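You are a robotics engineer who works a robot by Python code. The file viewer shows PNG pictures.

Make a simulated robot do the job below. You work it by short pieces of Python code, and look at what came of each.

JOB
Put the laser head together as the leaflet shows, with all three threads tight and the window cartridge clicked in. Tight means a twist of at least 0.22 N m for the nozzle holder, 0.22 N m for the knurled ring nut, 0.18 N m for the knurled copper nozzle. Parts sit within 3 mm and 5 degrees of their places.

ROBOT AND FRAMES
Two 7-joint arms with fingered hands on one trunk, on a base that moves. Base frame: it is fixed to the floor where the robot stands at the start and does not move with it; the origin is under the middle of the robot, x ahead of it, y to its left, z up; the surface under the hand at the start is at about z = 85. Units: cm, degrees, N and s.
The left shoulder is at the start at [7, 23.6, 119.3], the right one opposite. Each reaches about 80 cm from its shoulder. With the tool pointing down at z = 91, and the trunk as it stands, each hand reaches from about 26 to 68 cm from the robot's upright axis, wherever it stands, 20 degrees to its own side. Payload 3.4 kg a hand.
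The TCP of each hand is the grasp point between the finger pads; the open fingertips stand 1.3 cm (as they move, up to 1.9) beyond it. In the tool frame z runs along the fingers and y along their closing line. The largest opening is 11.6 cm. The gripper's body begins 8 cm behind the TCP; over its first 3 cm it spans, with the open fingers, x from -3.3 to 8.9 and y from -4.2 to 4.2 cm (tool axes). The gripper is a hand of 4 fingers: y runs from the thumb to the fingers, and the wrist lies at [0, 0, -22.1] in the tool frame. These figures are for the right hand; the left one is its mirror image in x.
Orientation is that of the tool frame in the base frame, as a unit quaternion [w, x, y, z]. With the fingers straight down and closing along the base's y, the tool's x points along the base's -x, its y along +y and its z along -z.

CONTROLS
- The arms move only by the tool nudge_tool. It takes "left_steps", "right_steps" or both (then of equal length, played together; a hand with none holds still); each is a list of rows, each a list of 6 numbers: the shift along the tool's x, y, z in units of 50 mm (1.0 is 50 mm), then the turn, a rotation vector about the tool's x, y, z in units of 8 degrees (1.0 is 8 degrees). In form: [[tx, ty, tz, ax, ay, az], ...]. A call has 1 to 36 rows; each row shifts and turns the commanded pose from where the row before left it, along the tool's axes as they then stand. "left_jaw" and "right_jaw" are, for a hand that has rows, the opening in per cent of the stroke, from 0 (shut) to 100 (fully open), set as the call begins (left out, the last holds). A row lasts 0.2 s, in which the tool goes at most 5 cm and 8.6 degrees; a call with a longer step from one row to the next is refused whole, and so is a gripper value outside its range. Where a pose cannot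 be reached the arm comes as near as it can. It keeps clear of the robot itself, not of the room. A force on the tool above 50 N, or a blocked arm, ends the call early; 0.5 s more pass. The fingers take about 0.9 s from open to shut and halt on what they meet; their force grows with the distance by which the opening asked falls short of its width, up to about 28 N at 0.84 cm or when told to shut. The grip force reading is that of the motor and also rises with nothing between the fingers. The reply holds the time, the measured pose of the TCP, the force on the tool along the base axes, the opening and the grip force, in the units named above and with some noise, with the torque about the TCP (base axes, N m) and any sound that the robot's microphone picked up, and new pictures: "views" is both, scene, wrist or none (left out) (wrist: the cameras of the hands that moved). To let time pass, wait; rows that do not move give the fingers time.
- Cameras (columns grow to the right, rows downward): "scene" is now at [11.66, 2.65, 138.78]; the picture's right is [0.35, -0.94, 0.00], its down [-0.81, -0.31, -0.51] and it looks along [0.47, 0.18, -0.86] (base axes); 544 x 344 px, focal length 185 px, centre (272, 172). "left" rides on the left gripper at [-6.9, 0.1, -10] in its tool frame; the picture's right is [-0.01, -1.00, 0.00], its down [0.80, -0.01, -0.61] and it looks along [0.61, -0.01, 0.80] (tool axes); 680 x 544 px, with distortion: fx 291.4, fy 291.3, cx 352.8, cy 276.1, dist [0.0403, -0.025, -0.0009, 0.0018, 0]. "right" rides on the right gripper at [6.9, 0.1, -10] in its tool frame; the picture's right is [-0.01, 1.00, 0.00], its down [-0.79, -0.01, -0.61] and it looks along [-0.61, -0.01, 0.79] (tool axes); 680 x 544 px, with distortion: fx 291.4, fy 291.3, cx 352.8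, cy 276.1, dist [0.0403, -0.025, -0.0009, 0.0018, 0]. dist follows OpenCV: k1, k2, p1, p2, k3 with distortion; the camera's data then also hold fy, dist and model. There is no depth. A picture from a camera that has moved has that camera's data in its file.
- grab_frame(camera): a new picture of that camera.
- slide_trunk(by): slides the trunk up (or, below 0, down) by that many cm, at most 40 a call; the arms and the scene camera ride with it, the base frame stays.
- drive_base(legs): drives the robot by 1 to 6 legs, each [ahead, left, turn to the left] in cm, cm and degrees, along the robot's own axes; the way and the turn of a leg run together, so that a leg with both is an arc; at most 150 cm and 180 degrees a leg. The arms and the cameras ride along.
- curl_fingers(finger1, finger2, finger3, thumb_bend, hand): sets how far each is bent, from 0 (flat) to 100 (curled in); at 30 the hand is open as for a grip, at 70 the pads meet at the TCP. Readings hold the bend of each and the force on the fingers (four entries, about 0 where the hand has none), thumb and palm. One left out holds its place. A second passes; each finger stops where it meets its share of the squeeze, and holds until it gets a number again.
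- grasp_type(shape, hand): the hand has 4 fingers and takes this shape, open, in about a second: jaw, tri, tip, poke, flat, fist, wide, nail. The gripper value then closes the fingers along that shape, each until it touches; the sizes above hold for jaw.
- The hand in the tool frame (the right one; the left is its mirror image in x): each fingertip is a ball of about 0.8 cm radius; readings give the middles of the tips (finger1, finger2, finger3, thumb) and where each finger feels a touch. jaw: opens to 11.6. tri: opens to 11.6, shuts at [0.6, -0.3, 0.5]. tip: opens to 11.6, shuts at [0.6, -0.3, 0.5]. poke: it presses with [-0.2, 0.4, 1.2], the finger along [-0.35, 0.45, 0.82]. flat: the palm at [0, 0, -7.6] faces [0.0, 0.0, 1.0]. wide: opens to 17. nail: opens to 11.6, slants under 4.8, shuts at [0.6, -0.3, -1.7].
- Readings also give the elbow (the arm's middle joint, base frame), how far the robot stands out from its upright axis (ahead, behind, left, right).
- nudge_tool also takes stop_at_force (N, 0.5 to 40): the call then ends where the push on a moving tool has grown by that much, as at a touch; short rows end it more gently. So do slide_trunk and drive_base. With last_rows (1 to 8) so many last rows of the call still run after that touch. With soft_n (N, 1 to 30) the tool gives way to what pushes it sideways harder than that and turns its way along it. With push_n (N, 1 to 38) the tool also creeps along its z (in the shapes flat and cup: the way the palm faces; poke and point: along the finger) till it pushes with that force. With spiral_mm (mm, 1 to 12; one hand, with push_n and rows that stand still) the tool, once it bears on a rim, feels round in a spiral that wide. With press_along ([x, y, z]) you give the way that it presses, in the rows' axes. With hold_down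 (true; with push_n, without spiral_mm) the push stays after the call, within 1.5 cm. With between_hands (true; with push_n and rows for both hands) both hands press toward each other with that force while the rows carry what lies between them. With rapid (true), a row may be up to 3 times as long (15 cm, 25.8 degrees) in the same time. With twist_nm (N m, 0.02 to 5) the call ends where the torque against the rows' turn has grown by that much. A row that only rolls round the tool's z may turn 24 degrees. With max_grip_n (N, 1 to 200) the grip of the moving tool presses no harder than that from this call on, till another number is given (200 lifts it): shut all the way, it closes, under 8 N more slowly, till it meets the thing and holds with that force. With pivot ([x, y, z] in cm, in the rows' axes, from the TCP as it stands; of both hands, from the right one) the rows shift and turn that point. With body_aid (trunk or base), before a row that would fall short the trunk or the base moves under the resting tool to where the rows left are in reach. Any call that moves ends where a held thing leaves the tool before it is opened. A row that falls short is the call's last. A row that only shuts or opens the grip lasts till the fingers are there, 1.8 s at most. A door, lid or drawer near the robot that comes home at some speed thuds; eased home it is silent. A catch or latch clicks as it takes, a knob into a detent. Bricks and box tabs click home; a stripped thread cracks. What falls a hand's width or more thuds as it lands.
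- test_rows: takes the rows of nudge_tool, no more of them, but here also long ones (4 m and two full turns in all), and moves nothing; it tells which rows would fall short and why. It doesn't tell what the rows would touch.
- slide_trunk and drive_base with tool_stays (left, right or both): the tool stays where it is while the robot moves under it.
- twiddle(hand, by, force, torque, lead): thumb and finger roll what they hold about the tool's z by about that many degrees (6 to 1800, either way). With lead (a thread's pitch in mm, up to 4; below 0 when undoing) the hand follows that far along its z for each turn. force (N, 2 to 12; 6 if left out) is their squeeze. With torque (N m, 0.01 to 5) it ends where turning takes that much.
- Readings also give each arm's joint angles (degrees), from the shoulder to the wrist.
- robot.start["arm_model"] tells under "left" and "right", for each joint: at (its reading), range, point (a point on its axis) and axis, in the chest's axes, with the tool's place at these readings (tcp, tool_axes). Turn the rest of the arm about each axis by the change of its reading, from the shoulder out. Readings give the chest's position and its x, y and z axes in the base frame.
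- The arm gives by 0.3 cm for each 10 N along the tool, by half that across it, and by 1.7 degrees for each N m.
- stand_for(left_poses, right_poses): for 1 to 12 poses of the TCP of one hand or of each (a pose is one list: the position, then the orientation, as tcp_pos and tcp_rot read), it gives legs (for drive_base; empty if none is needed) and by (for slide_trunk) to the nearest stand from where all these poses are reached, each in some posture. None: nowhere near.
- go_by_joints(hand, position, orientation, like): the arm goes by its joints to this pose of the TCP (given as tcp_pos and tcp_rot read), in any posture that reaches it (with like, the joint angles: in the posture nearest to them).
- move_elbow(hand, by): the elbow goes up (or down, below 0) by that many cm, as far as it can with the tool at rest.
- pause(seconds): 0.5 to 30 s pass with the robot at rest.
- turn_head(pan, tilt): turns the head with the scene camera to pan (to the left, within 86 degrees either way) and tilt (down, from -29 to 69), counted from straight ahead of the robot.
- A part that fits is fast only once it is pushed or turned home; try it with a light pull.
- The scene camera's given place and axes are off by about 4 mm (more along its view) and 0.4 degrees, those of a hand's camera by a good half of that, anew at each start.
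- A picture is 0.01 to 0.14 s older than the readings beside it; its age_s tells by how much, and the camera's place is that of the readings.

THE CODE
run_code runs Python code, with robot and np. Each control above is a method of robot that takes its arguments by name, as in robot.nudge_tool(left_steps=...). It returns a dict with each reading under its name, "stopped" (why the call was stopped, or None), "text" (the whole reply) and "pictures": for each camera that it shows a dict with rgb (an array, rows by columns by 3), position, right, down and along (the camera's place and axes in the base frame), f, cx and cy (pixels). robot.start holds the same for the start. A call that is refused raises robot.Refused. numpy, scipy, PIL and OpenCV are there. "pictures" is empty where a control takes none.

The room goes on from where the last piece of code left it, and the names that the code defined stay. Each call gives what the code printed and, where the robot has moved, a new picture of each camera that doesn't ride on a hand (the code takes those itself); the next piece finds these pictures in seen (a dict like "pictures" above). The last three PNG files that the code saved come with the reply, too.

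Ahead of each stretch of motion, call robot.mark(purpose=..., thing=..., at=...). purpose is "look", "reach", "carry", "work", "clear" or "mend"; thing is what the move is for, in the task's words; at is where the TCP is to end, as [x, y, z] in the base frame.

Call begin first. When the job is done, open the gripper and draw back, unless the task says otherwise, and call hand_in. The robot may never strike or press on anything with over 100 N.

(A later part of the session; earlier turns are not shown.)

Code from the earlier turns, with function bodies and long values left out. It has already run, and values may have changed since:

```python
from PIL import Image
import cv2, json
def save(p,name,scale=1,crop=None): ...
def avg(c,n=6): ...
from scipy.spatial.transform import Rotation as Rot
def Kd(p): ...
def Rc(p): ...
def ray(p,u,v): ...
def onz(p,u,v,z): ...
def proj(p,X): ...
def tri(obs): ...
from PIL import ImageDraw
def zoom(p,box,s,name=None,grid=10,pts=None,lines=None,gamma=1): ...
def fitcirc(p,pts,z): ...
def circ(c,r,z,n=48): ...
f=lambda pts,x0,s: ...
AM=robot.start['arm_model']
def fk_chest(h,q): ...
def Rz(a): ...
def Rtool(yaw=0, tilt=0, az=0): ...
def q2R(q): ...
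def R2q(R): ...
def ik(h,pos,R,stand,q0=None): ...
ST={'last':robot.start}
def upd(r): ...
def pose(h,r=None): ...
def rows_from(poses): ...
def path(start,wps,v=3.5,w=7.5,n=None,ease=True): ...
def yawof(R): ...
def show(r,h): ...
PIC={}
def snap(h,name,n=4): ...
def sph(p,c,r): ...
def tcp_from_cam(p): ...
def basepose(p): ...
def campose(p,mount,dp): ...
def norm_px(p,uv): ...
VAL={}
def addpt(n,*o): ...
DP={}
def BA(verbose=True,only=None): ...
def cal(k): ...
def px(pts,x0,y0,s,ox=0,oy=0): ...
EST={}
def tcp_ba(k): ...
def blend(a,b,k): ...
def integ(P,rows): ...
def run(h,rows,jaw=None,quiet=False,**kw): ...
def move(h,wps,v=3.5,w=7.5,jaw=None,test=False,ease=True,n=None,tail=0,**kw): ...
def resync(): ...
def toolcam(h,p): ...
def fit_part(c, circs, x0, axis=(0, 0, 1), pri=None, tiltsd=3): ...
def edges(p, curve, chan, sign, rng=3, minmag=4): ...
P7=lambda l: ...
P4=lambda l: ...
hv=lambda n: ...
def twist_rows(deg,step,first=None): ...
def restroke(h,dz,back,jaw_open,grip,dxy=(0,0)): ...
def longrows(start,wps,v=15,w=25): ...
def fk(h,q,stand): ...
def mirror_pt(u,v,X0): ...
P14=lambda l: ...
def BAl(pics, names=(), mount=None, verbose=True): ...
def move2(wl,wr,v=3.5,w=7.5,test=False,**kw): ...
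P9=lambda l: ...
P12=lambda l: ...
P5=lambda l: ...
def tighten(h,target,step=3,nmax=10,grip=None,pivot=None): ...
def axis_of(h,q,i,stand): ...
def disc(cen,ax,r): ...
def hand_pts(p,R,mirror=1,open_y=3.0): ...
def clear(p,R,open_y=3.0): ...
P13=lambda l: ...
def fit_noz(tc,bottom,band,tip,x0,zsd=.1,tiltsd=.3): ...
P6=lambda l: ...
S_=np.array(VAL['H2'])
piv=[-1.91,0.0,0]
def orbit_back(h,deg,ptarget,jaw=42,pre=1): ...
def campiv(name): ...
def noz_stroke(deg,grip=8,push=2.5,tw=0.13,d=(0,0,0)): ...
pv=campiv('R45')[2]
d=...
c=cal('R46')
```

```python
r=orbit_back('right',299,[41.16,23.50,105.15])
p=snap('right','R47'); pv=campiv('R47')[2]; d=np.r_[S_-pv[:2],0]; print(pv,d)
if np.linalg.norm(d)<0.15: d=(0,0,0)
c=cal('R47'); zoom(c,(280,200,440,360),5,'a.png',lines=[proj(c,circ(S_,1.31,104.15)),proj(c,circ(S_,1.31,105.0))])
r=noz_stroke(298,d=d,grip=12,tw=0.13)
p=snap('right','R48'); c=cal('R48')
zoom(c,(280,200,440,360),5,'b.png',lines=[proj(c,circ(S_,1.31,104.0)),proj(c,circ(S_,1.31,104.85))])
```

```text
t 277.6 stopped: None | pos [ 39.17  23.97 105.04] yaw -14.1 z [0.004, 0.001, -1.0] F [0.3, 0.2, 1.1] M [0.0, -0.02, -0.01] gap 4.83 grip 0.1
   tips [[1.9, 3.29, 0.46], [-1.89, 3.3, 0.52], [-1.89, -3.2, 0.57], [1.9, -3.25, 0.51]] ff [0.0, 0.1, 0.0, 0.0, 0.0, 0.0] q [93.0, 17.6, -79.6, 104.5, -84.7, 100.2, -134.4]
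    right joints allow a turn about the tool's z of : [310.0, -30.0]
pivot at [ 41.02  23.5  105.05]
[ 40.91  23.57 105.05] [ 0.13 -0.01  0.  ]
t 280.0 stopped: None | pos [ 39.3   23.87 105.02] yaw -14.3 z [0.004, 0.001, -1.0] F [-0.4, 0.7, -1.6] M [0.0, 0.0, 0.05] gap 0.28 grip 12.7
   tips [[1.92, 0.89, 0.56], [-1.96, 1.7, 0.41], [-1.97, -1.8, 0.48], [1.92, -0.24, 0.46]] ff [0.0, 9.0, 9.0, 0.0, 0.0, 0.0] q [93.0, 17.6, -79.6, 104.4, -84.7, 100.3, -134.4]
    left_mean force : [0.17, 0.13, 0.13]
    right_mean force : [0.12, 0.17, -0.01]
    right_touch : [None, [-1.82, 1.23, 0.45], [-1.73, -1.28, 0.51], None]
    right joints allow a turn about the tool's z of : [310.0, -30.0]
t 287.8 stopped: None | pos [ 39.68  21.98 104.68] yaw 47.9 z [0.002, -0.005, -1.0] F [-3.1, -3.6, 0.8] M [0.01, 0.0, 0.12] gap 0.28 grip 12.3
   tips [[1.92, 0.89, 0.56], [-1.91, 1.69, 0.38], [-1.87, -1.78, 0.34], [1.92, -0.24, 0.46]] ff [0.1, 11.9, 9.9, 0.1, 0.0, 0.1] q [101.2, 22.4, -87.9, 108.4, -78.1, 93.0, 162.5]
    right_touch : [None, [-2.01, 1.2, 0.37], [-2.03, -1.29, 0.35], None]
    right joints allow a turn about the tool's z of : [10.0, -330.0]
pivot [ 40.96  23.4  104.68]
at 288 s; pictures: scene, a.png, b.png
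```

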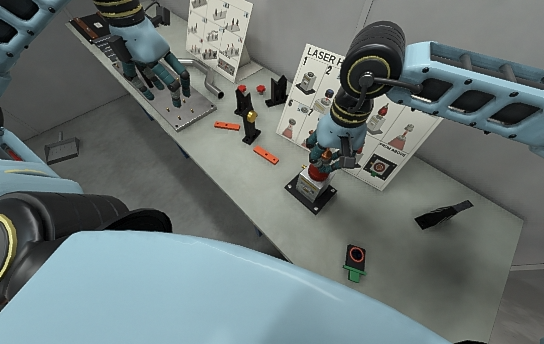

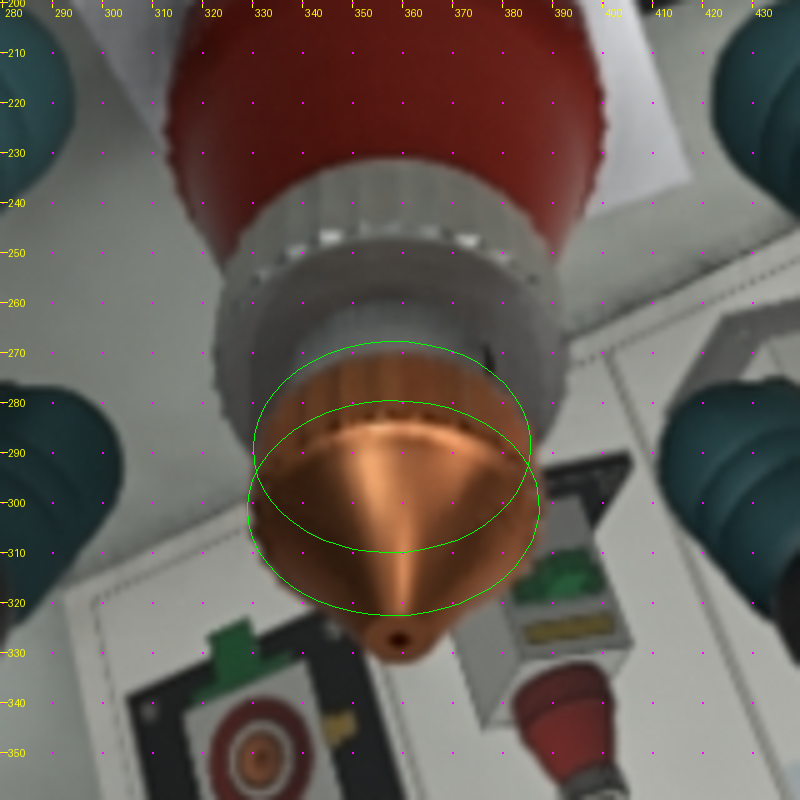

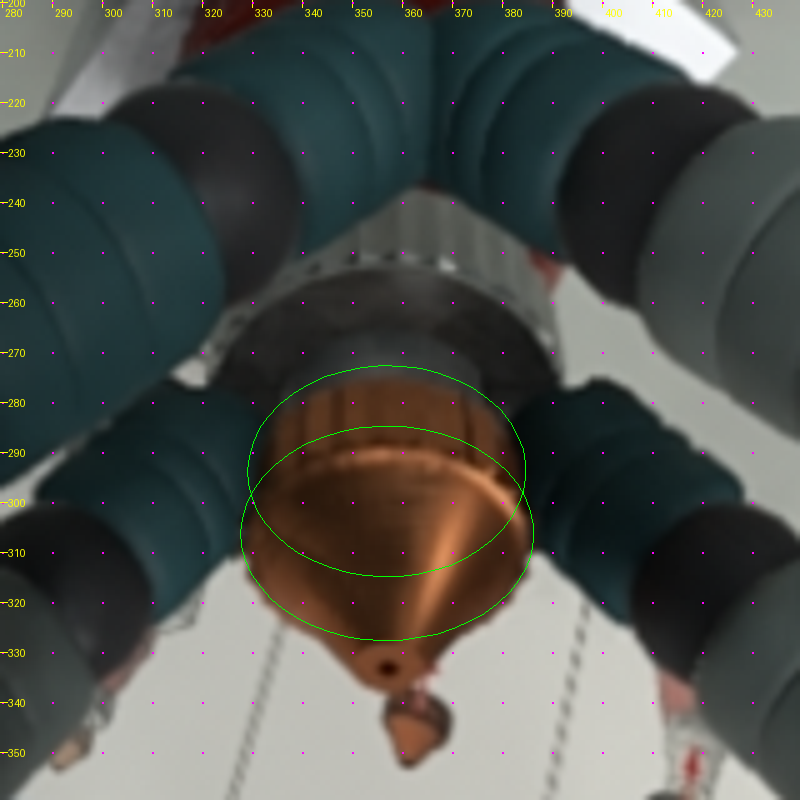

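```python
qn=np.array(ST['last']['right_joint angles'])
def tcp_for(pt,yaw,z): 
    R=Rtool(yaw); return np.r_[pt,z]-R@np.array([-1.9,0,0]),R
tabc=np.array([32.9,-1.6])+1.2*np.array([np.cos(np.radians(35)),np.sin(np.radians(35))])
for st in [(7.8,2.4,34,119.6),(2,5,12,119.6),(0,0,0,119.6),(3,3,12,119.6),(2,5,20,119.6),(0,5,5,119.6),(4,1,15,119.6),(2,-1.5,34,119.6),(0,0,20,119.6)]:
    print(st)
    for q7 in [160,-160]:
        q=qn.copy(); q[6]=q7
        out=[]
        for nm,(p,R) in [('over',(np.array([39.5,22.5,111]),Rtool(35))),('pick',tcp_for(tabc,35,86.5)),('pre',(np.array([26.5,21.1,92.]),Rtool(9.5))),('ins',(np.array([33.85,22.3,92.]),Rtool(9.5)))]:
            q,e,el=ik('right',p,R,st,q); out.append('%s e%.1f %s'%(nm,e,np.round(q).astype(int).tolist()))
        print('   ',q7,' | '.join(out))
```

```text
(7.8, 2.4, 34, 119.6)
    160 over e0.0 [121, 20, -97, 103, -61, 88, 169] | pick e5.8 [24, 48, -64, 141, -128, 110, 169] | pre e7.8 [9, 4, -52, 127, -161, 112, 169] | ins e6.5 [19, 7, -48, 120, -155, 112, 169]
    -160 over e3.8 [91, 16, -67, 109, -84, 112, -169] | pick e5.8 [107, 33, -139, 141, -100, 58, -169] | pre e0.0 [107, 1, -110, 117, -83, 65, -134] | ins e0.0 [107, 10, -113, 112, -82, 66, -148]
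(2, 5, 12, 119.6)
    160 over e0.0 [107, -3, -85, 76, -74, 98, 147] | pick e0.0 [89, 47, -115, 138, -110, 74, 160] | pre e4.6 [37, -5, -66, 105, -140, 112, 169] | ins e1.4 [50, -7, -65, 90, -133, 112, 169]
    -160 over e11.1 [101, 2, -78, 102, -90, 99, -169] | pick e2.8 [123, 15, -144, 141, -109, 43, -169] | pre e0.0 [111, -11, -112, 103, -73, 61, -162] | ins e1.0 [93, -3, -102, 94, -90, 78, -169]
(0, 0, 0, 119.6)
    160 over e3.6 [112, -20, -90, 58, -69, 87, 134] | pick e0.0 [100, 16, -119, 116, -93, 63, 154] | pre e3.0 [50, -20, -75, 85, -132, 106, 169] | ins e2.5 [76, -20, -88, 70, -104, 86, 169]
    -160 over e14.7 [119, -12, -94, 94, -90, 70, -169] | pick e3.9 [138, -20, -144, 127, -97, 13, -169] | pre e2.5 [84, -20, -96, 86, -98, 82, -169] | ins e5.2 [92, -20, -102, 81, -95, 73, -169]
(3, 3, 12, 119.6)
    160 over e0.0 [107, -7, -85, 72, -74, 98, 148] | pick e0.0 [90, 41, -115, 136, -109, 73, 165] | pre e3.1 [132, -20, -125, 101, -34, 41, 169] | ins e1.0 [123, -20, -127, 87, -43, 50, 169]
    -160 over e10.9 [102, -1, -79, 99, -90, 97, -169] | pick e1.9 [126, 9, -144, 140, -105, 36, -169] | pre e0.0 [113, -16, -113, 98, -69, 60, -163] | ins e1.0 [92, -7, -101, 90, -90, 79, -169]
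(2, 5, 20, 119.6)
    160 over e0.0 [107, 9, -85, 86, -74, 99, 154] | pick e1.1 [98, 53, -126, 141, -108, 69, 165] | pre e1.4 [143, -20, -132, 111, -24, 33, 169] | ins e0.0 [137, -20, -139, 100, -25, 38, 164]
    -160 over e9.4 [94, 8, -71, 104, -90, 109, -169] | pick e3.3 [117, 24, -144, 141, -108, 51, -169] | pre e0.0 [110, -2, -113, 110, -78, 62, -155] | ins e0.0 [107, 2, -115, 100, -76, 65, -169]
(0, 5, 5, 119.6)
    160 over e0.0 [108, -14, -85, 61, -75, 99, 137] | pick e0.0 [90, 38, -113, 128, -104, 72, 152] | pre e2.5 [46, -12, -70, 94, -135, 112, 169] | ins e0.0 [52, -16, -66, 80, -136, 112, 164]
    -160 over e13.3 [111, -2, -88, 101, -90, 84, -169] | pick e4.0 [127, 4, -144, 136, -108, 35, -169] | pre e0.0 [95, -12, -102, 95, -86, 76, -169] | ins e3.2 [96, -10, -104, 90, -90, 74, -169]
(4, 1, 15, 119.6)
    160 over e0.0 [107, -7, -85, 71, -74, 98, 150] | pick e0.0 [81, 42, -108, 137, -112, 79, 169] | pre e4.8 [33, -12, -65, 99, -149, 112, 169] | ins e1.8 [48, -13, -63, 84, -139, 112, 169]
    -160 over e10.2 [101, -2, -78, 97, -90, 99, -169] | pick e1.0 [127, 7, -144, 139, -101, 33, -169] | pre e0.0 [114, -18, -114, 96, -66, 59, -162] | ins e0.4 [90, -8, -100, 87, -90, 80, -169]
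(2, -1.5, 34, 119.6)
    160 over e0.0 [106, 16, -86, 86, -75, 99, 161] | pick e1.9 [51, 59, -81, 141, -118, 92, 169] | pre e6.4 [19, -1, -49, 114, -161, 112, 169] | ins e4.2 [39, 5, -49, 99, -141, 112, 169]
    -160 over e7.6 [93, 15, -70, 101, -90, 110, -169] | pick e2.3 [116, 34, -144, 141, -103, 52, -169] | pre e0.0 [109, 3, -115, 106, -77, 63, -149] | ins e0.0 [108, 8, -117, 98, -74, 64, -163]
(0, 0, 20, 119.6)
    160 over e0.0 [107, -2, -86, 67, -76, 99, 147] | pick e0.0 [89, 47, -113, 135, -108, 74, 166] | pre e2.0 [132, -20, -131, 96, -30, 42, 169] | ins e0.0 [125, -20, -135, 84, -36, 49, 168]
    -160 over e11.1 [104, 6, -82, 98, -90, 95, -169] | pick e2.3 [122, 19, -144, 139, -106, 43, -169] | pre e0.0 [109, -9, -114, 95, -71, 63, -164] | ins e1.2 [92, -1, -101, 87, -90, 79, -169]
at 288 s; pictures: none, as the robot has not moved
```

```python
import time
rg=np.array(AM['right']['range'])
seq=[('pick',tcp_for(tabc,35,86.5)),('mid',(np.array([27.,10.,93.]),Rtool(20))),('pre',(np.array([27.,21.15,92.]),Rtool(9.5))),('ins',(np.array([33.85,22.3,92.]),Rtool(9.5)))]
def chain(st,q7,verbose=False):
    q=qn.copy(); q[6]=q7; out=[];E=0;M=99
    for nm,(p,R) in seq:
        q,e,el=ik('right',p,R,st,q); out.append('%s e%.1f %s'%(nm,e,np.round(q).astype(int).tolist())); E=max(E,e); M=min(M,(q-rg[:,0]).min(),(rg[:,1]-q).min())
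        if e>1 and not verbose: break
    return E,M,out
t0=time.time()
for z in [110,125,130,135,140]:
    for q7 in [160,-160]:
        E,M,out=chain((7.8,2.4,34,z),q7,True); print(z,q7,' | '.join(out))
print(time.time()-t0)
P=[list(map(float,p))+list(map(float,R2q(R))) for _,(p,R) in seq]
print(robot.stand_for(right_poses=P)['text'])
```

```text
110 160 pick e8.0 [147, 15, -144, 141, -42, 46, 157] | mid e1.7 [167, 7, -125, 140, -17, 41, 169] | pre e0.4 [167, -16, -127, 117, 0, 43, 169] | ins e0.0 [163, -16, -138, 113, -1, 44, 160]
110 -160 pick e8.1 [64, 41, -75, 141, -89, 112, -169] | mid e0.5 [75, 17, -69, 141, -86, 112, -134] | pre e0.0 [78, 5, -75, 117, -95, 108, -135] | ins e0.0 [78, 13, -73, 113, -96, 108, -148]
125 160 pick e3.2 [23, 56, -75, 141, -140, 94, 169] | mid e4.3 [1, 24, -56, 141, -161, 112, 169] | pre e5.3 [10, 3, -53, 118, -161, 112, 169] | ins e3.6 [17, 4, -50, 113, -161, 112, 169]
125 -160 pick e3.2 [95, 35, -144, 141, -124, 58, -159] | mid e0.0 [99, 15, -119, 139, -105, 66, -131] | pre e0.0 [94, 2, -112, 114, -96, 68, -134] | ins e0.0 [94, 10, -113, 109, -94, 68, -147]
130 160 pick e0.0 [15, 61, -78, 141, -154, 83, 169] | mid e2.1 [2, 24, -57, 135, -161, 112, 169] | pre e3.8 [11, 2, -54, 109, -161, 112, 169] | ins e1.4 [18, 3, -51, 105, -161, 112, 169]
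130 -160 pick e0.0 [71, 52, -133, 141, -146, 68, -166] | mid e0.0 [73, 23, -113, 134, -122, 81, -139] | pre e0.0 [70, 7, -105, 109, -114, 81, -139] | ins e0.0 [71, 14, -102, 105, -112, 79, -151]
135 160 pick e0.0 [16, 58, -83, 131, -157, 76, 169] | mid e1.8 [3, 24, -60, 127, -161, 106, 169] | pre e3.6 [11, 3, -56, 102, -161, 105, 169] | ins e1.2 [17, 4, -53, 98, -161, 104, 169]
135 -160 pick e0.0 [65, 48, -133, 131, -151, 63, -164] | mid e0.0 [67, 23, -117, 127, -130, 77, -141] | pre e0.0 [64, 7, -108, 103, -121, 78, -142] | ins e0.0 [65, 13, -104, 98, -118, 76, -154]
140 160 pick e0.0 [16, 54, -87, 120, -159, 69, 169] | mid e1.9 [3, 26, -63, 118, -161, 96, 169] | pre e3.4 [11, 4, -58, 93, -161, 96, 169] | ins e1.1 [17, 5, -56, 90, -161, 95, 169]
140 -160 pick e0.0 [58, 43, -132, 120, -153, 58, -164] | mid e0.0 [60, 22, -119, 119, -136, 73, -144] | pre e0.0 [57, 6, -109, 95, -126, 74, -145] | ins e0.0 [59, 11, -105, 90, -123, 72, -157]
2.4037880897521973
legs: []
by: 10.0
at 288 s; pictures: scene
```

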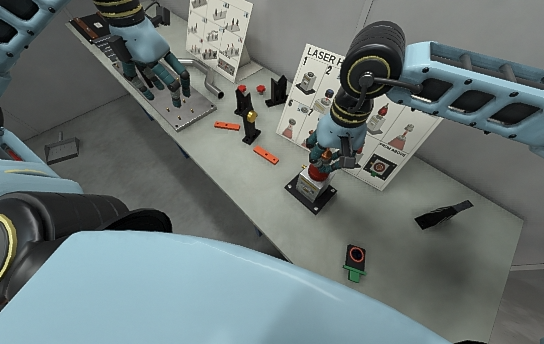

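```python
r=orbit_back('right',299,[41.14,23.55,105.15])
p=snap('right','R49'); pv=campiv('R49')[2]; d=np.r_[S_-pv[:2],0]; print(pv,d)
c=cal('R49'); zoom(c,(280,200,440,360),5,'a.png',lines=[proj(c,circ(S_,1.31,104.15)),proj(c,circ(S_,1.31,105.0))])
```

```text
t 295.5 stopped: None | pos [ 39.41  24.21 105.26] yaw -13.0 z [0.004, 0.002, -1.0] F [-0.1, -0.3, 0.0] M [0.0, 0.02, -0.03] gap 4.91 grip 0.0
   tips [[1.93, 3.16, 0.4], [-1.94, 3.38, 0.43], [-1.84, -3.3, 0.5], [1.89, -3.17, 0.45]] ff [0.0, 0.1, 0.1, 0.0, 0.0, 0.0] q [94.8, 17.7, -80.8, 103.8, -83.3, 99.1, -136.1]
    right joints allow a turn about the tool's z of : [360.0, -30.0]
pivot at [ 41.27  23.78 105.27]
[ 41.04  23.69 105.12] [-0.   -0.13  0.  ]
at 295 s; pictures: scene, a.png
```

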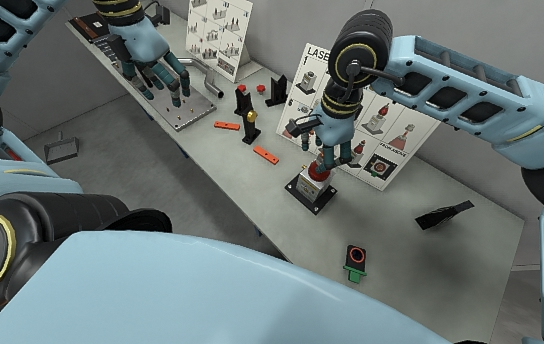

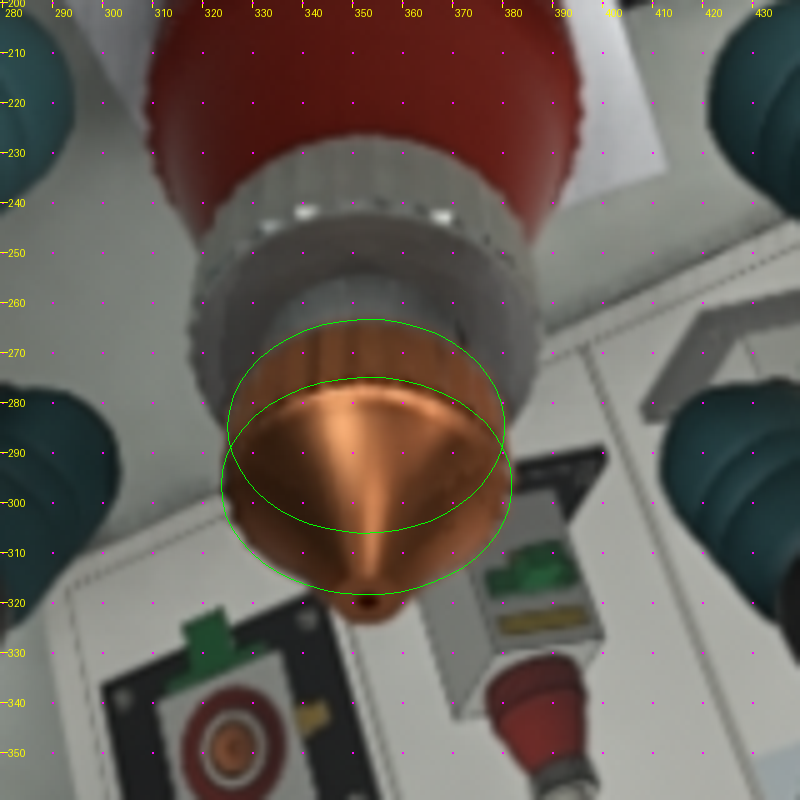

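```python
s=EST['right'][1].T@np.array([-0.07,-0.16,-0.1])/5
run('right',[[*s,0,0,0]],quiet=True)
r=run('right',[[0]*6],jaw=0,max_grip_n=22,quiet=True); show(r,'right')
def tq(r,h='right'):
    F=np.array(r.get(h+'_mean force',r[h+'_ft_force'])); M=np.array(r[h+'_moment'])-np.cross(pose(h)[1]@np.array(piv)/100,F)
    return M[2]
for i in range(8):
    r=run('right',[[0,0,0,0,0,(6 if i==0 else 4)/8],[0]*6],quiet=True,pivot=piv)
    print(r['clock'],r['stopped'],'yaw %.1f'%yawof(pose('right')[1]),r['right_moment'],r['right_ft_force'],r['right_finger forces'],r.get('right_touch'),'tq %.3f'%tq(r),[k for k in r if 'sound' in k])
    if tq(r)>0.25 or r['stopped']: break
```

```text
t 301.1 stopped: None | pos [ 39.26  23.96 105.05] yaw -13.2 z [0.002, 0.004, -1.0] F [-2.1, 1.7, -0.7] M [0.02, 0.05, -0.04] gap 0.69 grip 22.0
   tips [[1.84, 0.77, 0.31], [-1.93, 1.81, 0.55], [-1.95, -1.7, 0.37], [1.92, -0.35, 0.2]] ff [0.0, 20.3, 19.9, 0.1, 0.0, 0.0] q [94.6, 18.1, -80.8, 104.5, -83.4, 99.0, -135.6]
    left_mean force : [0.08, 0.04, -0.02]
    right_mean force : [-1.31, 0.51, -0.39]
    right_touch : [None, [-1.87, 1.26, 0.53], [-2.02, -1.32, 0.43], None]
    right joints allow a turn about the tool's z of : [360.0, -30.0]
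302.0 None yaw -18.9 [0.01, 0.03, 0.04] [-0.6, 0.9, 0.0] [0.1, 19.7, 19.4, 0.0, 0.0, 0.1] [None, [-1.8, 1.27, 0.44], [-1.91, -1.28, 0.42], None] tq 0.027 []
302.7 None yaw -22.7 [0.05, 0.03, 0.1] [0.2, -0.5, -1.7] [0.0, 19.4, 19.8, 0.0, 0.0, 0.0] [None, [-1.81, 1.25, 0.4], [-1.93, -1.35, 0.31], None] tq 0.107 []
303.4 None yaw -26.7 [0.02, 0.01, 0.2] [-0.3, -0.8, -2.1] [0.1, 19.7, 20.6, 0.0, 0.0, 0.0] [None, [-1.86, 1.22, 0.4], [-1.92, -1.28, 0.45], None] tq 0.216 []
304.1 None yaw -30.5 [0.02, 0.01, 0.16] [-0.6, -0.5, 2.9] [0.0, 20.3, 20.9, 0.1, 0.0, 0.0] [None, [-1.96, 1.17, 0.42], [-1.86, -1.31, 0.39], None] tq 0.174 []
305.0 None yaw -34.7 [0.01, -0.05, 0.17] [-0.2, -1.3, 1.8] [0.0, 20.6, 21.1, 0.1, 0.0, 0.1] [None, [-1.86, 1.25, 0.37], [-1.84, -1.28, 0.39], None] tq 0.193 []
305.8 None yaw -38.6 [-0.01, 0.01, 0.2] [0.0, -0.6, 1.9] [0.0, 21.1, 21.6, 0.0, 0.0, 0.1] [None, [-1.95, 1.26, 0.35], [-1.77, -1.33, 0.42], None] tq 0.209 []
306.5 None yaw -42.5 [-0.01, -0.02, 0.22] [0.0, -0.6, 0.5] [0.1, 21.2, 21.9, 0.0, 0.0, 0.1] [None, [-1.9, 1.31, 0.39], [-1.79, -1.33, 0.39], None] tq 0.228 []
307.4 None yaw -46.8 [-0.05, -0.05, 0.24] [-0.4, -1.8, 1.2] [0.0, 21.5, 22.2, 0.0, 0.1, 0.1] [None, [-1.94, 1.29, 0.4], [-1.8, -1.29, 0.38], None] tq 0.269 []
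at 308 s; pictures: scene
```

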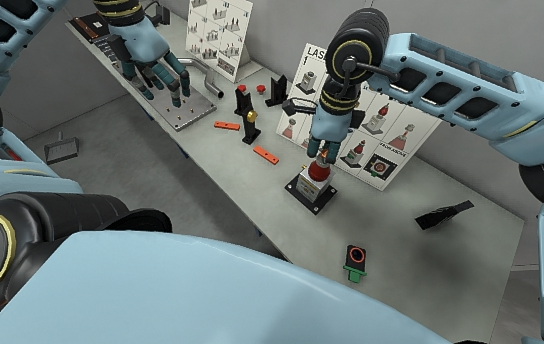

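```python
r=run('right',[[0,0,0,0,0,5/8],[0]*6,[0]*6,[0]*6],quiet=True,pivot=piv)
print(r['text'])
print('tq',tq(r))
p=snap('right','R50'); c=cal('R50'); zoom(c,(240,160,480,380),4,'a.png',lines=[proj(c,circ(S_,1.31,104.1))])
```

```text
clock: 310.4
left_tcp_pos: [17.93, 53.02, 113.04]
left_tcp_rot: [0.001, -0.3, 0.954, 0.0]
left_ft_force: [0.0, 0.2, 0.5]
left_mean force: [0.02, -0.36, 0.12]
left_moment: [-0.03, 0.02, -0.02]
left_finger_gap: 5.25
left_grip_force: 0.0
left_shape: tri
left_bend: [52.0, 52.0, 52.0, 52.0]
left_finger forces: [0.0, 0.0, 0.0, 0.0, 0.1, 0.0]
left_fingertips: [[-1.84, 3.35, 0.39], [1.89, 3.41, 0.48], [1.86, -3.51, 0.59], [-1.74, -3.45, 0.49]]
left_joint angles: [113.0, 82.2, -84.7, 115.0, -74.5, 113.6, -52.8]
left_elbow: [-9.73, 50.94, 122.49]
right_tcp_pos: [39.95, 25.04, 105.06]
right_tcp_rot: [0.001, 0.433, 0.901, -0.002]
right_ft_force: [0.7, 0.4, 1.8]
right_mean force: [0.01, -0.06, 1.49]
right_moment: [-0.04, -0.01, 0.29]
right_finger_gap: 0.69
right_grip_force: 22.1
right_shape: jaw
right_bend: [71.0, 64.0, 64.0, 73.0]
right_finger forces: [0.0, 22.2, 22.3, 0.1, 0.0, 0.0]
right_fingertips: [[1.84, 0.77, 0.31], [-1.9, 1.74, 0.41], [-1.95, -1.7, 0.37], [1.92, -0.35, 0.2]]
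right_touch: [-, [-1.89, 1.29, 0.48], [-1.79, -1.31, 0.41], -]
right_joint angles: [95.6, 16.5, -82.1, 100.8, -82.9, 98.4, -99.7]
right_elbow: [51.81, -2.83, 122.66]
right joints allow a turn about the tool's z of: [320.0, -70.0]
trunk travel left (down, up): [-70.3, 23.7]
robot x, y, heading: [8.03, 2.28, 34.0]
stands out: [46.6, 26.3, 56.9, 34.1]
chest position: [7.93, 2.44, 119.55]
chest axes: [[0.8301, 0.5576, -0.0023], [-0.5576, 0.8301, -0.0014], [0.0011, 0.0024, 1.0]]
head pan, tilt: [20.7, 59.3]
tq 0.2905668345663693
at 312 s; pictures: scene, a.png
```

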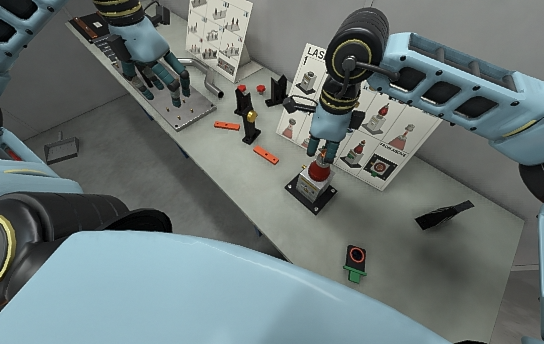

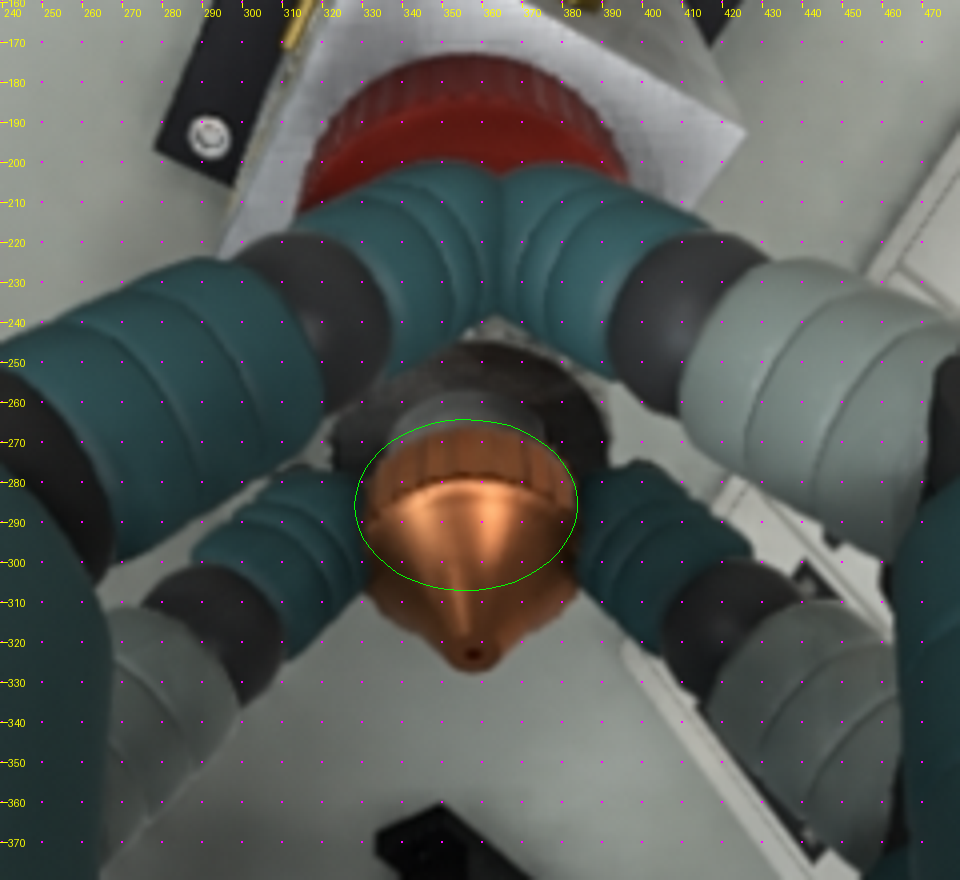

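```python
snap('scene','S4',8)
W=np.array([36.2,0.8,86])
for k,p in PIC.items():
    try:
        c=cal(k); X=(W-np.array(c['position']))@Rc(c)
        uv=proj(c,W)[0]; Sl=np.array([37.64,22.97,92]); X2=(Sl-np.array(c['position']))@Rc(c); uv2=proj(c,Sl)[0]
        h,w=p['rgb'].shape[:2]
        a=X[2]>0 and 0<uv[0]<w and 0<uv[1]<h and np.hypot(X[0],X[1])/X[2]<1.6
        n=np.array([-np.cos(np.radians(9.5)),-np.sin(np.radians(9.5)),0]); dv=np.array(c['position'])-Sl
        b=X2[2]>0 and 0<uv2[0]<w and 0<uv2[1]<h and dv@n>3 and np.hypot(X2[0],X2[1])/X2[2]<1.6
        if a or b: print(k,np.round(c['position'],1),('cart',np.round(uv),round(np.linalg.norm(X),1)) if a else '',('slot',np.round(uv2),round(np.linalg.norm(X2),1),round(dv@n/np.linalg.norm(dv),2)) if b else '', k in DP)
    except Exception as e: print(k,e)
```

```text
R0 [ 40.4   3.9 129.8] ('cart', array([324.,   2.]), np.float64(44.2))  True
S0 [ 11.3   2.4 139.2] ('cart', array([303., 196.]), np.float64(58.8)) ('slot', array([237., 160.]), np.float64(57.8), np.float64(0.51)) True
S1 [ 15.4   7.6 139.2] ('cart', array([344., 244.]), np.float64(57.5)) ('slot', array([292., 177.]), np.float64(54.4), np.float64(0.45)) True
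R18 [ 38.   -4.7 116.5] ('cart', array([391., 112.]), np.float64(31.0)) ('slot', array([430., 323.]), np.float64(36.9), np.float64(0.11)) False
R19 [ 43.3 -14.9 109.7] ('cart', array([212., 217.]), np.float64(29.2))  True
R22 [ 33.5  24.3 115.4] ('cart', array([83., 99.]), np.float64(37.7)) ('slot', array([337., 123.]), np.float64(23.8), np.float64(0.16)) True
R23 [ 34.1  23.5 109.3] ('cart', array([21., 96.]), np.float64(32.6)) ('slot', array([343., 133.]), np.float64(17.6), np.float64(0.19)) True
R24 [ 34.   23.5 107.9] ('cart', array([  5., 102.]), np.float64(31.6)) ('slot', array([342., 142.]), np.float64(16.3), np.float64(0.22)) True
R25 [ 47.8  25.5 107.8] ('cart', array([571., 285.]), np.float64(35.0))  True
R27 [ 34.1  22.7 107.7]  ('slot', array([352., 141.]), np.float64(16.1), np.float64(0.22)) False
R30 [ 43.   30.2 107.3] ('cart', array([377., 367.]), np.float64(37.0))  False
R31 [ 49.4  24.9 119.6] ('cart', array([476., 252.]), np.float64(43.5))  True
S2 [ 15.7  10.3 139.2] ('cart', array([355., 262.]), np.float64(57.8)) ('slot', array([307., 187.]), np.float64(53.5), np.float64(0.44)) False
L2 [ 23.5  64.1 109.9] ('cart', array([358., 463.]), np.float64(68.8)) ('slot', array([399., 447.]), np.float64(47.0), np.float64(0.15)) True
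L3 [ 21.6  62.1 102. ] ('cart', array([242., 501.]), np.float64(65.0)) ('slot', array([300., 514.]), np.float64(43.4), np.float64(0.22)) True
L6 [ 36.8  25.8 120.7] ('cart', array([165., 177.]), np.float64(42.8))  True
L7 [ 36.6  25.9 116.7] ('cart', array([148., 189.]), np.float64(39.6))  True
L8 [ 36.8  25.7 114. ] ('cart', array([133., 198.]), np.float64(37.4))  False
L9 [ 36.8  25.7 113.9] ('cart', array([133., 197.]), np.float64(37.4))  False
L10 [ 21.1  37.6 104.8]  ('slot', array([ 77., 323.]), np.float64(25.5), np.float64(0.54)) True
L13 [ 34.7  21.1 121. ]  ('slot', array([361., 100.]), np.float64(29.2), np.float64(0.11)) True
L14 [ 34.7  21.2 115. ]  ('slot', array([363., 115.]), np.float64(23.2), np.float64(0.14)) False
L15 [ 34.7  21.3 113.7]  ('slot', array([362., 117.]), np.float64(22.0), np.float64(0.14)) False
L16 [ 34.7  21.2 113.4]  ('slot', array([364., 119.]), np.float64(21.7), np.float64(0.15)) False
L18 [ 34.8  21.  113.2]  ('slot', array([365., 117.]), np.float64(21.5), np.float64(0.14)) False
L21 [ 45.1  29.  112.6] ('cart', array([429., 321.]), np.float64(39.8))  False
L22 [ 46.7  27.4 112.5] ('cart', array([488., 295.]), np.float64(39.0))  False
L23 [ 47.4  26.  112.5] ('cart', array([533., 265.]), np.float64(38.3))  False
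L24 [ 44.6  30.5 120.2] ('cart', array([489., 265.]), np.float64(46.0))  False
S3 [ 16.   10.1 139.1] ('cart', array([355., 262.]), np.float64(57.6)) ('slot', array([306., 186.]), np.float64(53.4), np.float64(0.44)) False
R37 [ 37.1  31.4 119.4] ('cart', array([261., 286.]), np.float64(45.3))  True
R38 [ 37.2  31.5 116. ] ('cart', array([254., 302.]), np.float64(43.0))  True
R39 [ 37.1  31.5 115.6] ('cart', array([254., 304.]), np.float64(42.6))  False
R40 [ 37.2  31.5 115.5] ('cart', array([253., 304.]), np.float64(42.6))  True
R41 [ 35.2  16.8 115.5]  ('slot', array([384., 154.]), np.float64(24.4), np.float64(0.14)) False
R42 [ 35.2  16.9 115.7]  ('slot', array([383., 152.]), np.float64(24.6), np.float64(0.14)) False
R43 [ 32.4  25.6 114.9] ('cart', array([115., 174.]), np.float64(38.3)) ('slot', array([335., 149.]), np.float64(23.7), np.float64(0.2)) False
R44 [ 35.1  17.  114.7]  ('slot', array([384., 155.]), np.float64(23.6), np.float64(0.15)) False
R45 [ 32.3  25.7 114.6] ('cart', array([117., 180.]), np.float64(38.2)) ('slot', array([335., 151.]), np.float64(23.4), np.float64(0.21)) False
R46 [ 35.2  16.8 114.4]  ('slot', array([386., 155.]), np.float64(23.4), np.float64(0.15)) False
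R47 [ 32.3  25.5 114.6] ('cart', array([116., 177.]), np.float64(38.0)) ('slot', array([336., 150.]), np.float64(23.4), np.float64(0.21)) False
R48 [ 35.   16.8 114.4]  ('slot', array([385., 160.]), np.float64(23.4), np.float64(0.15)) False
R49 [ 32.5  25.6 114.8] ('cart', array([111., 170.]), np.float64(38.2)) ('slot', array([334., 147.]), np.float64(23.5), np.float64(0.2)) False
R50 [ 35.5  30.4 114.7] ('cart', array([213., 285.]), np.float64(41.2))  False
S4 [ 15.7  10.3 139.4] ('cart', array([355., 262.]), np.float64(58.0)) ('slot', array([307., 187.]), np.float64(53.7), np.float64(0.44)) False
at 315 s; pictures: none, as the robot has not moved
```

```python
def sheet(items,name):
    ims=[zoom(cal(k),box,s,gamma=g,**kw) for k,box,s,g,kw in items]
    Wd=sum(i.width for i in ims); H=max(i.height for i in ims); o=Image.new('RGB',(Wd,H)); x=0
    for i in ims: o.paste(i,(x,0)); x+=i.width
    o.save(name)
sheet([('R18',(320,60,460,170),8,.8,{})],'a.png')
sheet([('R19',(150,160,280,280),8,.8,{})],'b.png')
sheet([('L10',(10,250,150,400),7,.7,{})],'c.png')
```

```text
at 315 s; pictures: a.png, b.png, c.png
```

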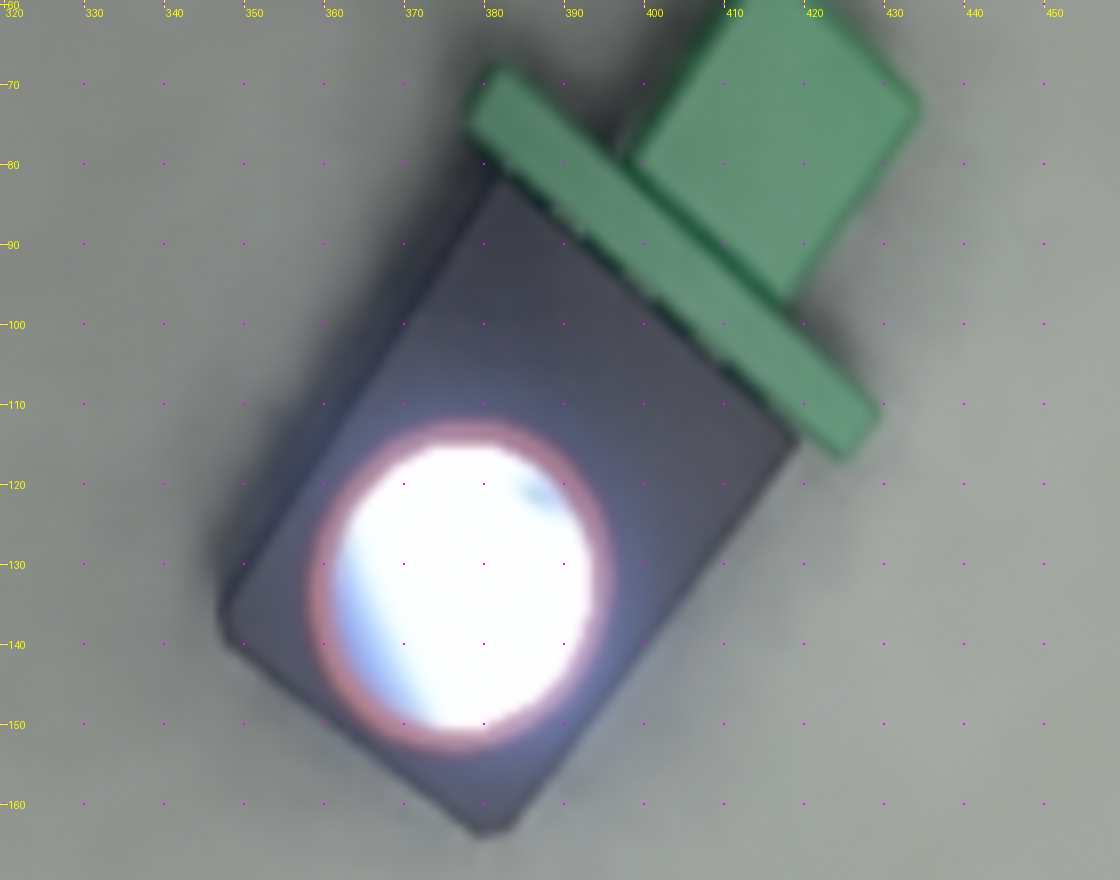

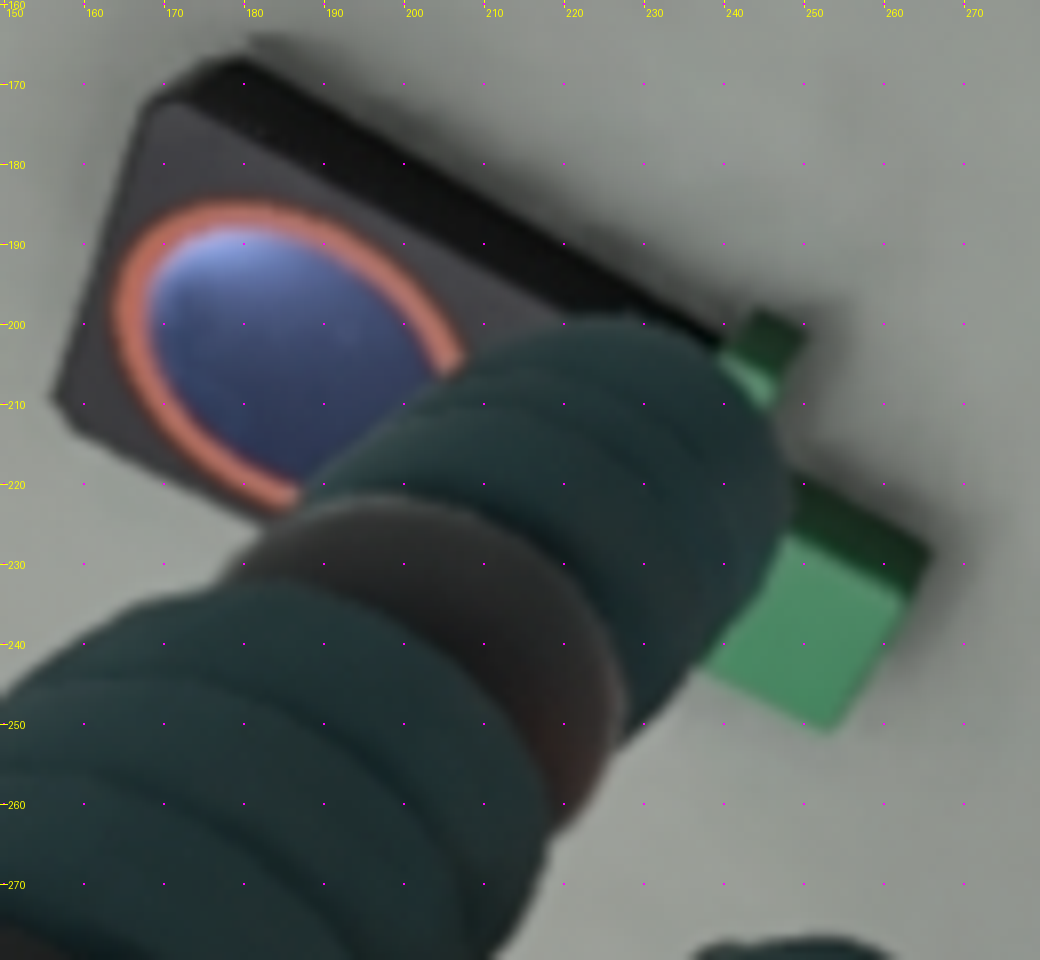

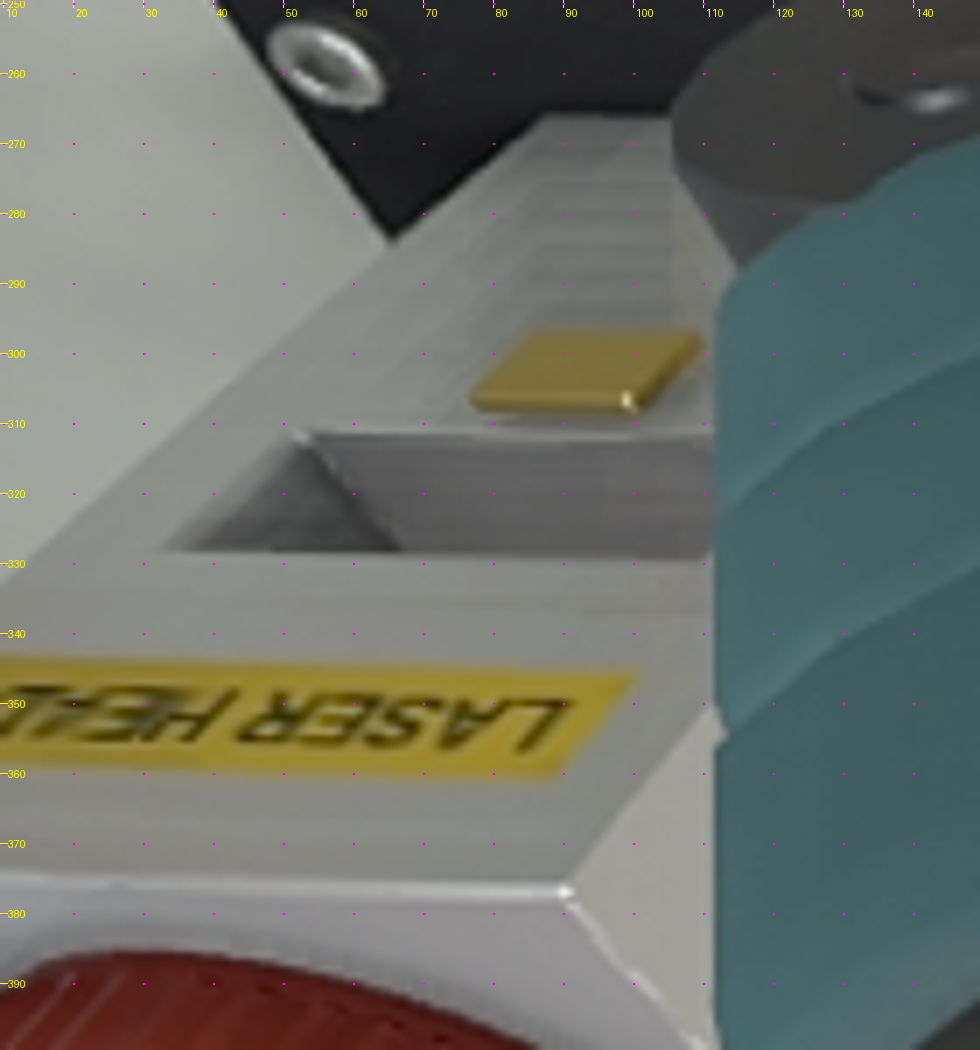

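```python
def rect(k,O,a,b,ar,br,s=80,gamma=.8,grid=1):
    c=cal(k) if isinstance(k,str) else k
    A=np.arange(ar[0],ar[1],1/s)+.5/s; B=np.arange(br[1],br[0],-1/s)-.5/s
    AA,BB=np.meshgrid(A,B); X=np.array(O)+AA[...,None]*a+BB[...,None]*b
    Xc=(X.reshape(-1,3)-np.array(c['position']))@Rc(c); K,d=Kd(c); d=np.r_[np.ravel(d),np.zeros(5)][:5]
    x=Xc[:,0]/Xc[:,2]; y=Xc[:,1]/Xc[:,2]; r2=x*x+y*y; f=1+d[0]*r2+d[1]*r2**2+d[4]*r2**3
    u=K[0,0]*(x*f+2*d[2]*x*y+d[3]*(r2+2*x*x))+K[0,2]; v=K[1,1]*(y*f+d[2]*(r2+2*y*y)+2*d[3]*x*y)+K[1,2]
    im=cv2.remap(c['rgb'],u.reshape(AA.shape).astype('f4'),v.reshape(AA.shape).astype('f4'),cv2.INTER_CUBIC)
    im=Image.fromarray((255*(im/255.)**gamma).astype(np.uint8)); dr=ImageDraw.Draw(im)
    for x in np.arange(np.ceil(ar[0]/grid)*grid,ar[1],grid):
        dr.text(((x-ar[0])*s+2,2),'%g'%x,fill=(255,255,0))
        for y in np.arange(np.ceil(br[0]/grid)*grid,br[1],grid):
            px_,py_=(x-ar[0])*s,(br[1]-y)*s; dr.line([(px_-3,py_),(px_+3,py_)],fill=(255,0,255)); dr.line([(px_,py_-3),(px_,py_+3)],fill=(255,0,255))
    for y in np.arange(np.ceil(br[0]/grid)*grid,br[1],grid): dr.text((2,(br[1]-y)*s-5),'%g'%y,fill=(255,255,0))
    if isinstance(k,str): dr.text((im.width-30,im.height-12),k,fill=(0,255,255))
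    return im
def hcat(ims,name):
    o=Image.new('RGB',(sum(i.width for i in ims),max(i.height for i in ims))); x=0
    for i in ims: o.paste(i,(x,0)); x+=i.width
    o.save(name)
nr,nl,fr,fl=[np.array(VAL[k]) for k in ['nr','nl','fr','fl']]
eu=((fr-nr)+(fl-nl))[:2]; ev=((nl-nr)+(fl-fr))[:2]
azB=(np.degrees(np.arctan2(eu[1],eu[0]))+np.degrees(np.arctan2(-ev[0],ev[1])))/2
print(azB,np.linalg.norm(eu)/2,np.linalg.norm(ev)/2,(nr+nl+fr+fl)/4)
eU=np.array([np.cos(np.radians(azB)),np.sin(np.radians(azB)),0]); eV=np.array([-eU[1],eU[0],0]); eZ=np.array([0,0,1.])
FO=np.r_[S_,0]-3.47*eU
hcat([rect(k,FO,-eV,eZ,(-4.5,4.5),(85,97),60) for k in ['L10','S4','R24']],'a.png')
hcat([rect(k,FO,-eV,eZ,(-4.5,4.5),(85,97),60) for k in ['L3','R43','R47']],'b.png')
azC=35.; cU=np.array([np.cos(np.radians(azC)),np.sin(np.radians(azC)),0]); cV=np.array([-cU[1],cU[0],0])
hcat([rect(k,np.array([37.88,1.93,86.2]),-cV,cU,(-4,4),(-8,3),60) for k in ['R18','R19','L7']],'c.png')
```

```text
9.528831973888396 6.903572417705995 6.922708177275791 [41.04 23.55 95.85]
at 315 s; pictures: a.png, b.png, c.png
```

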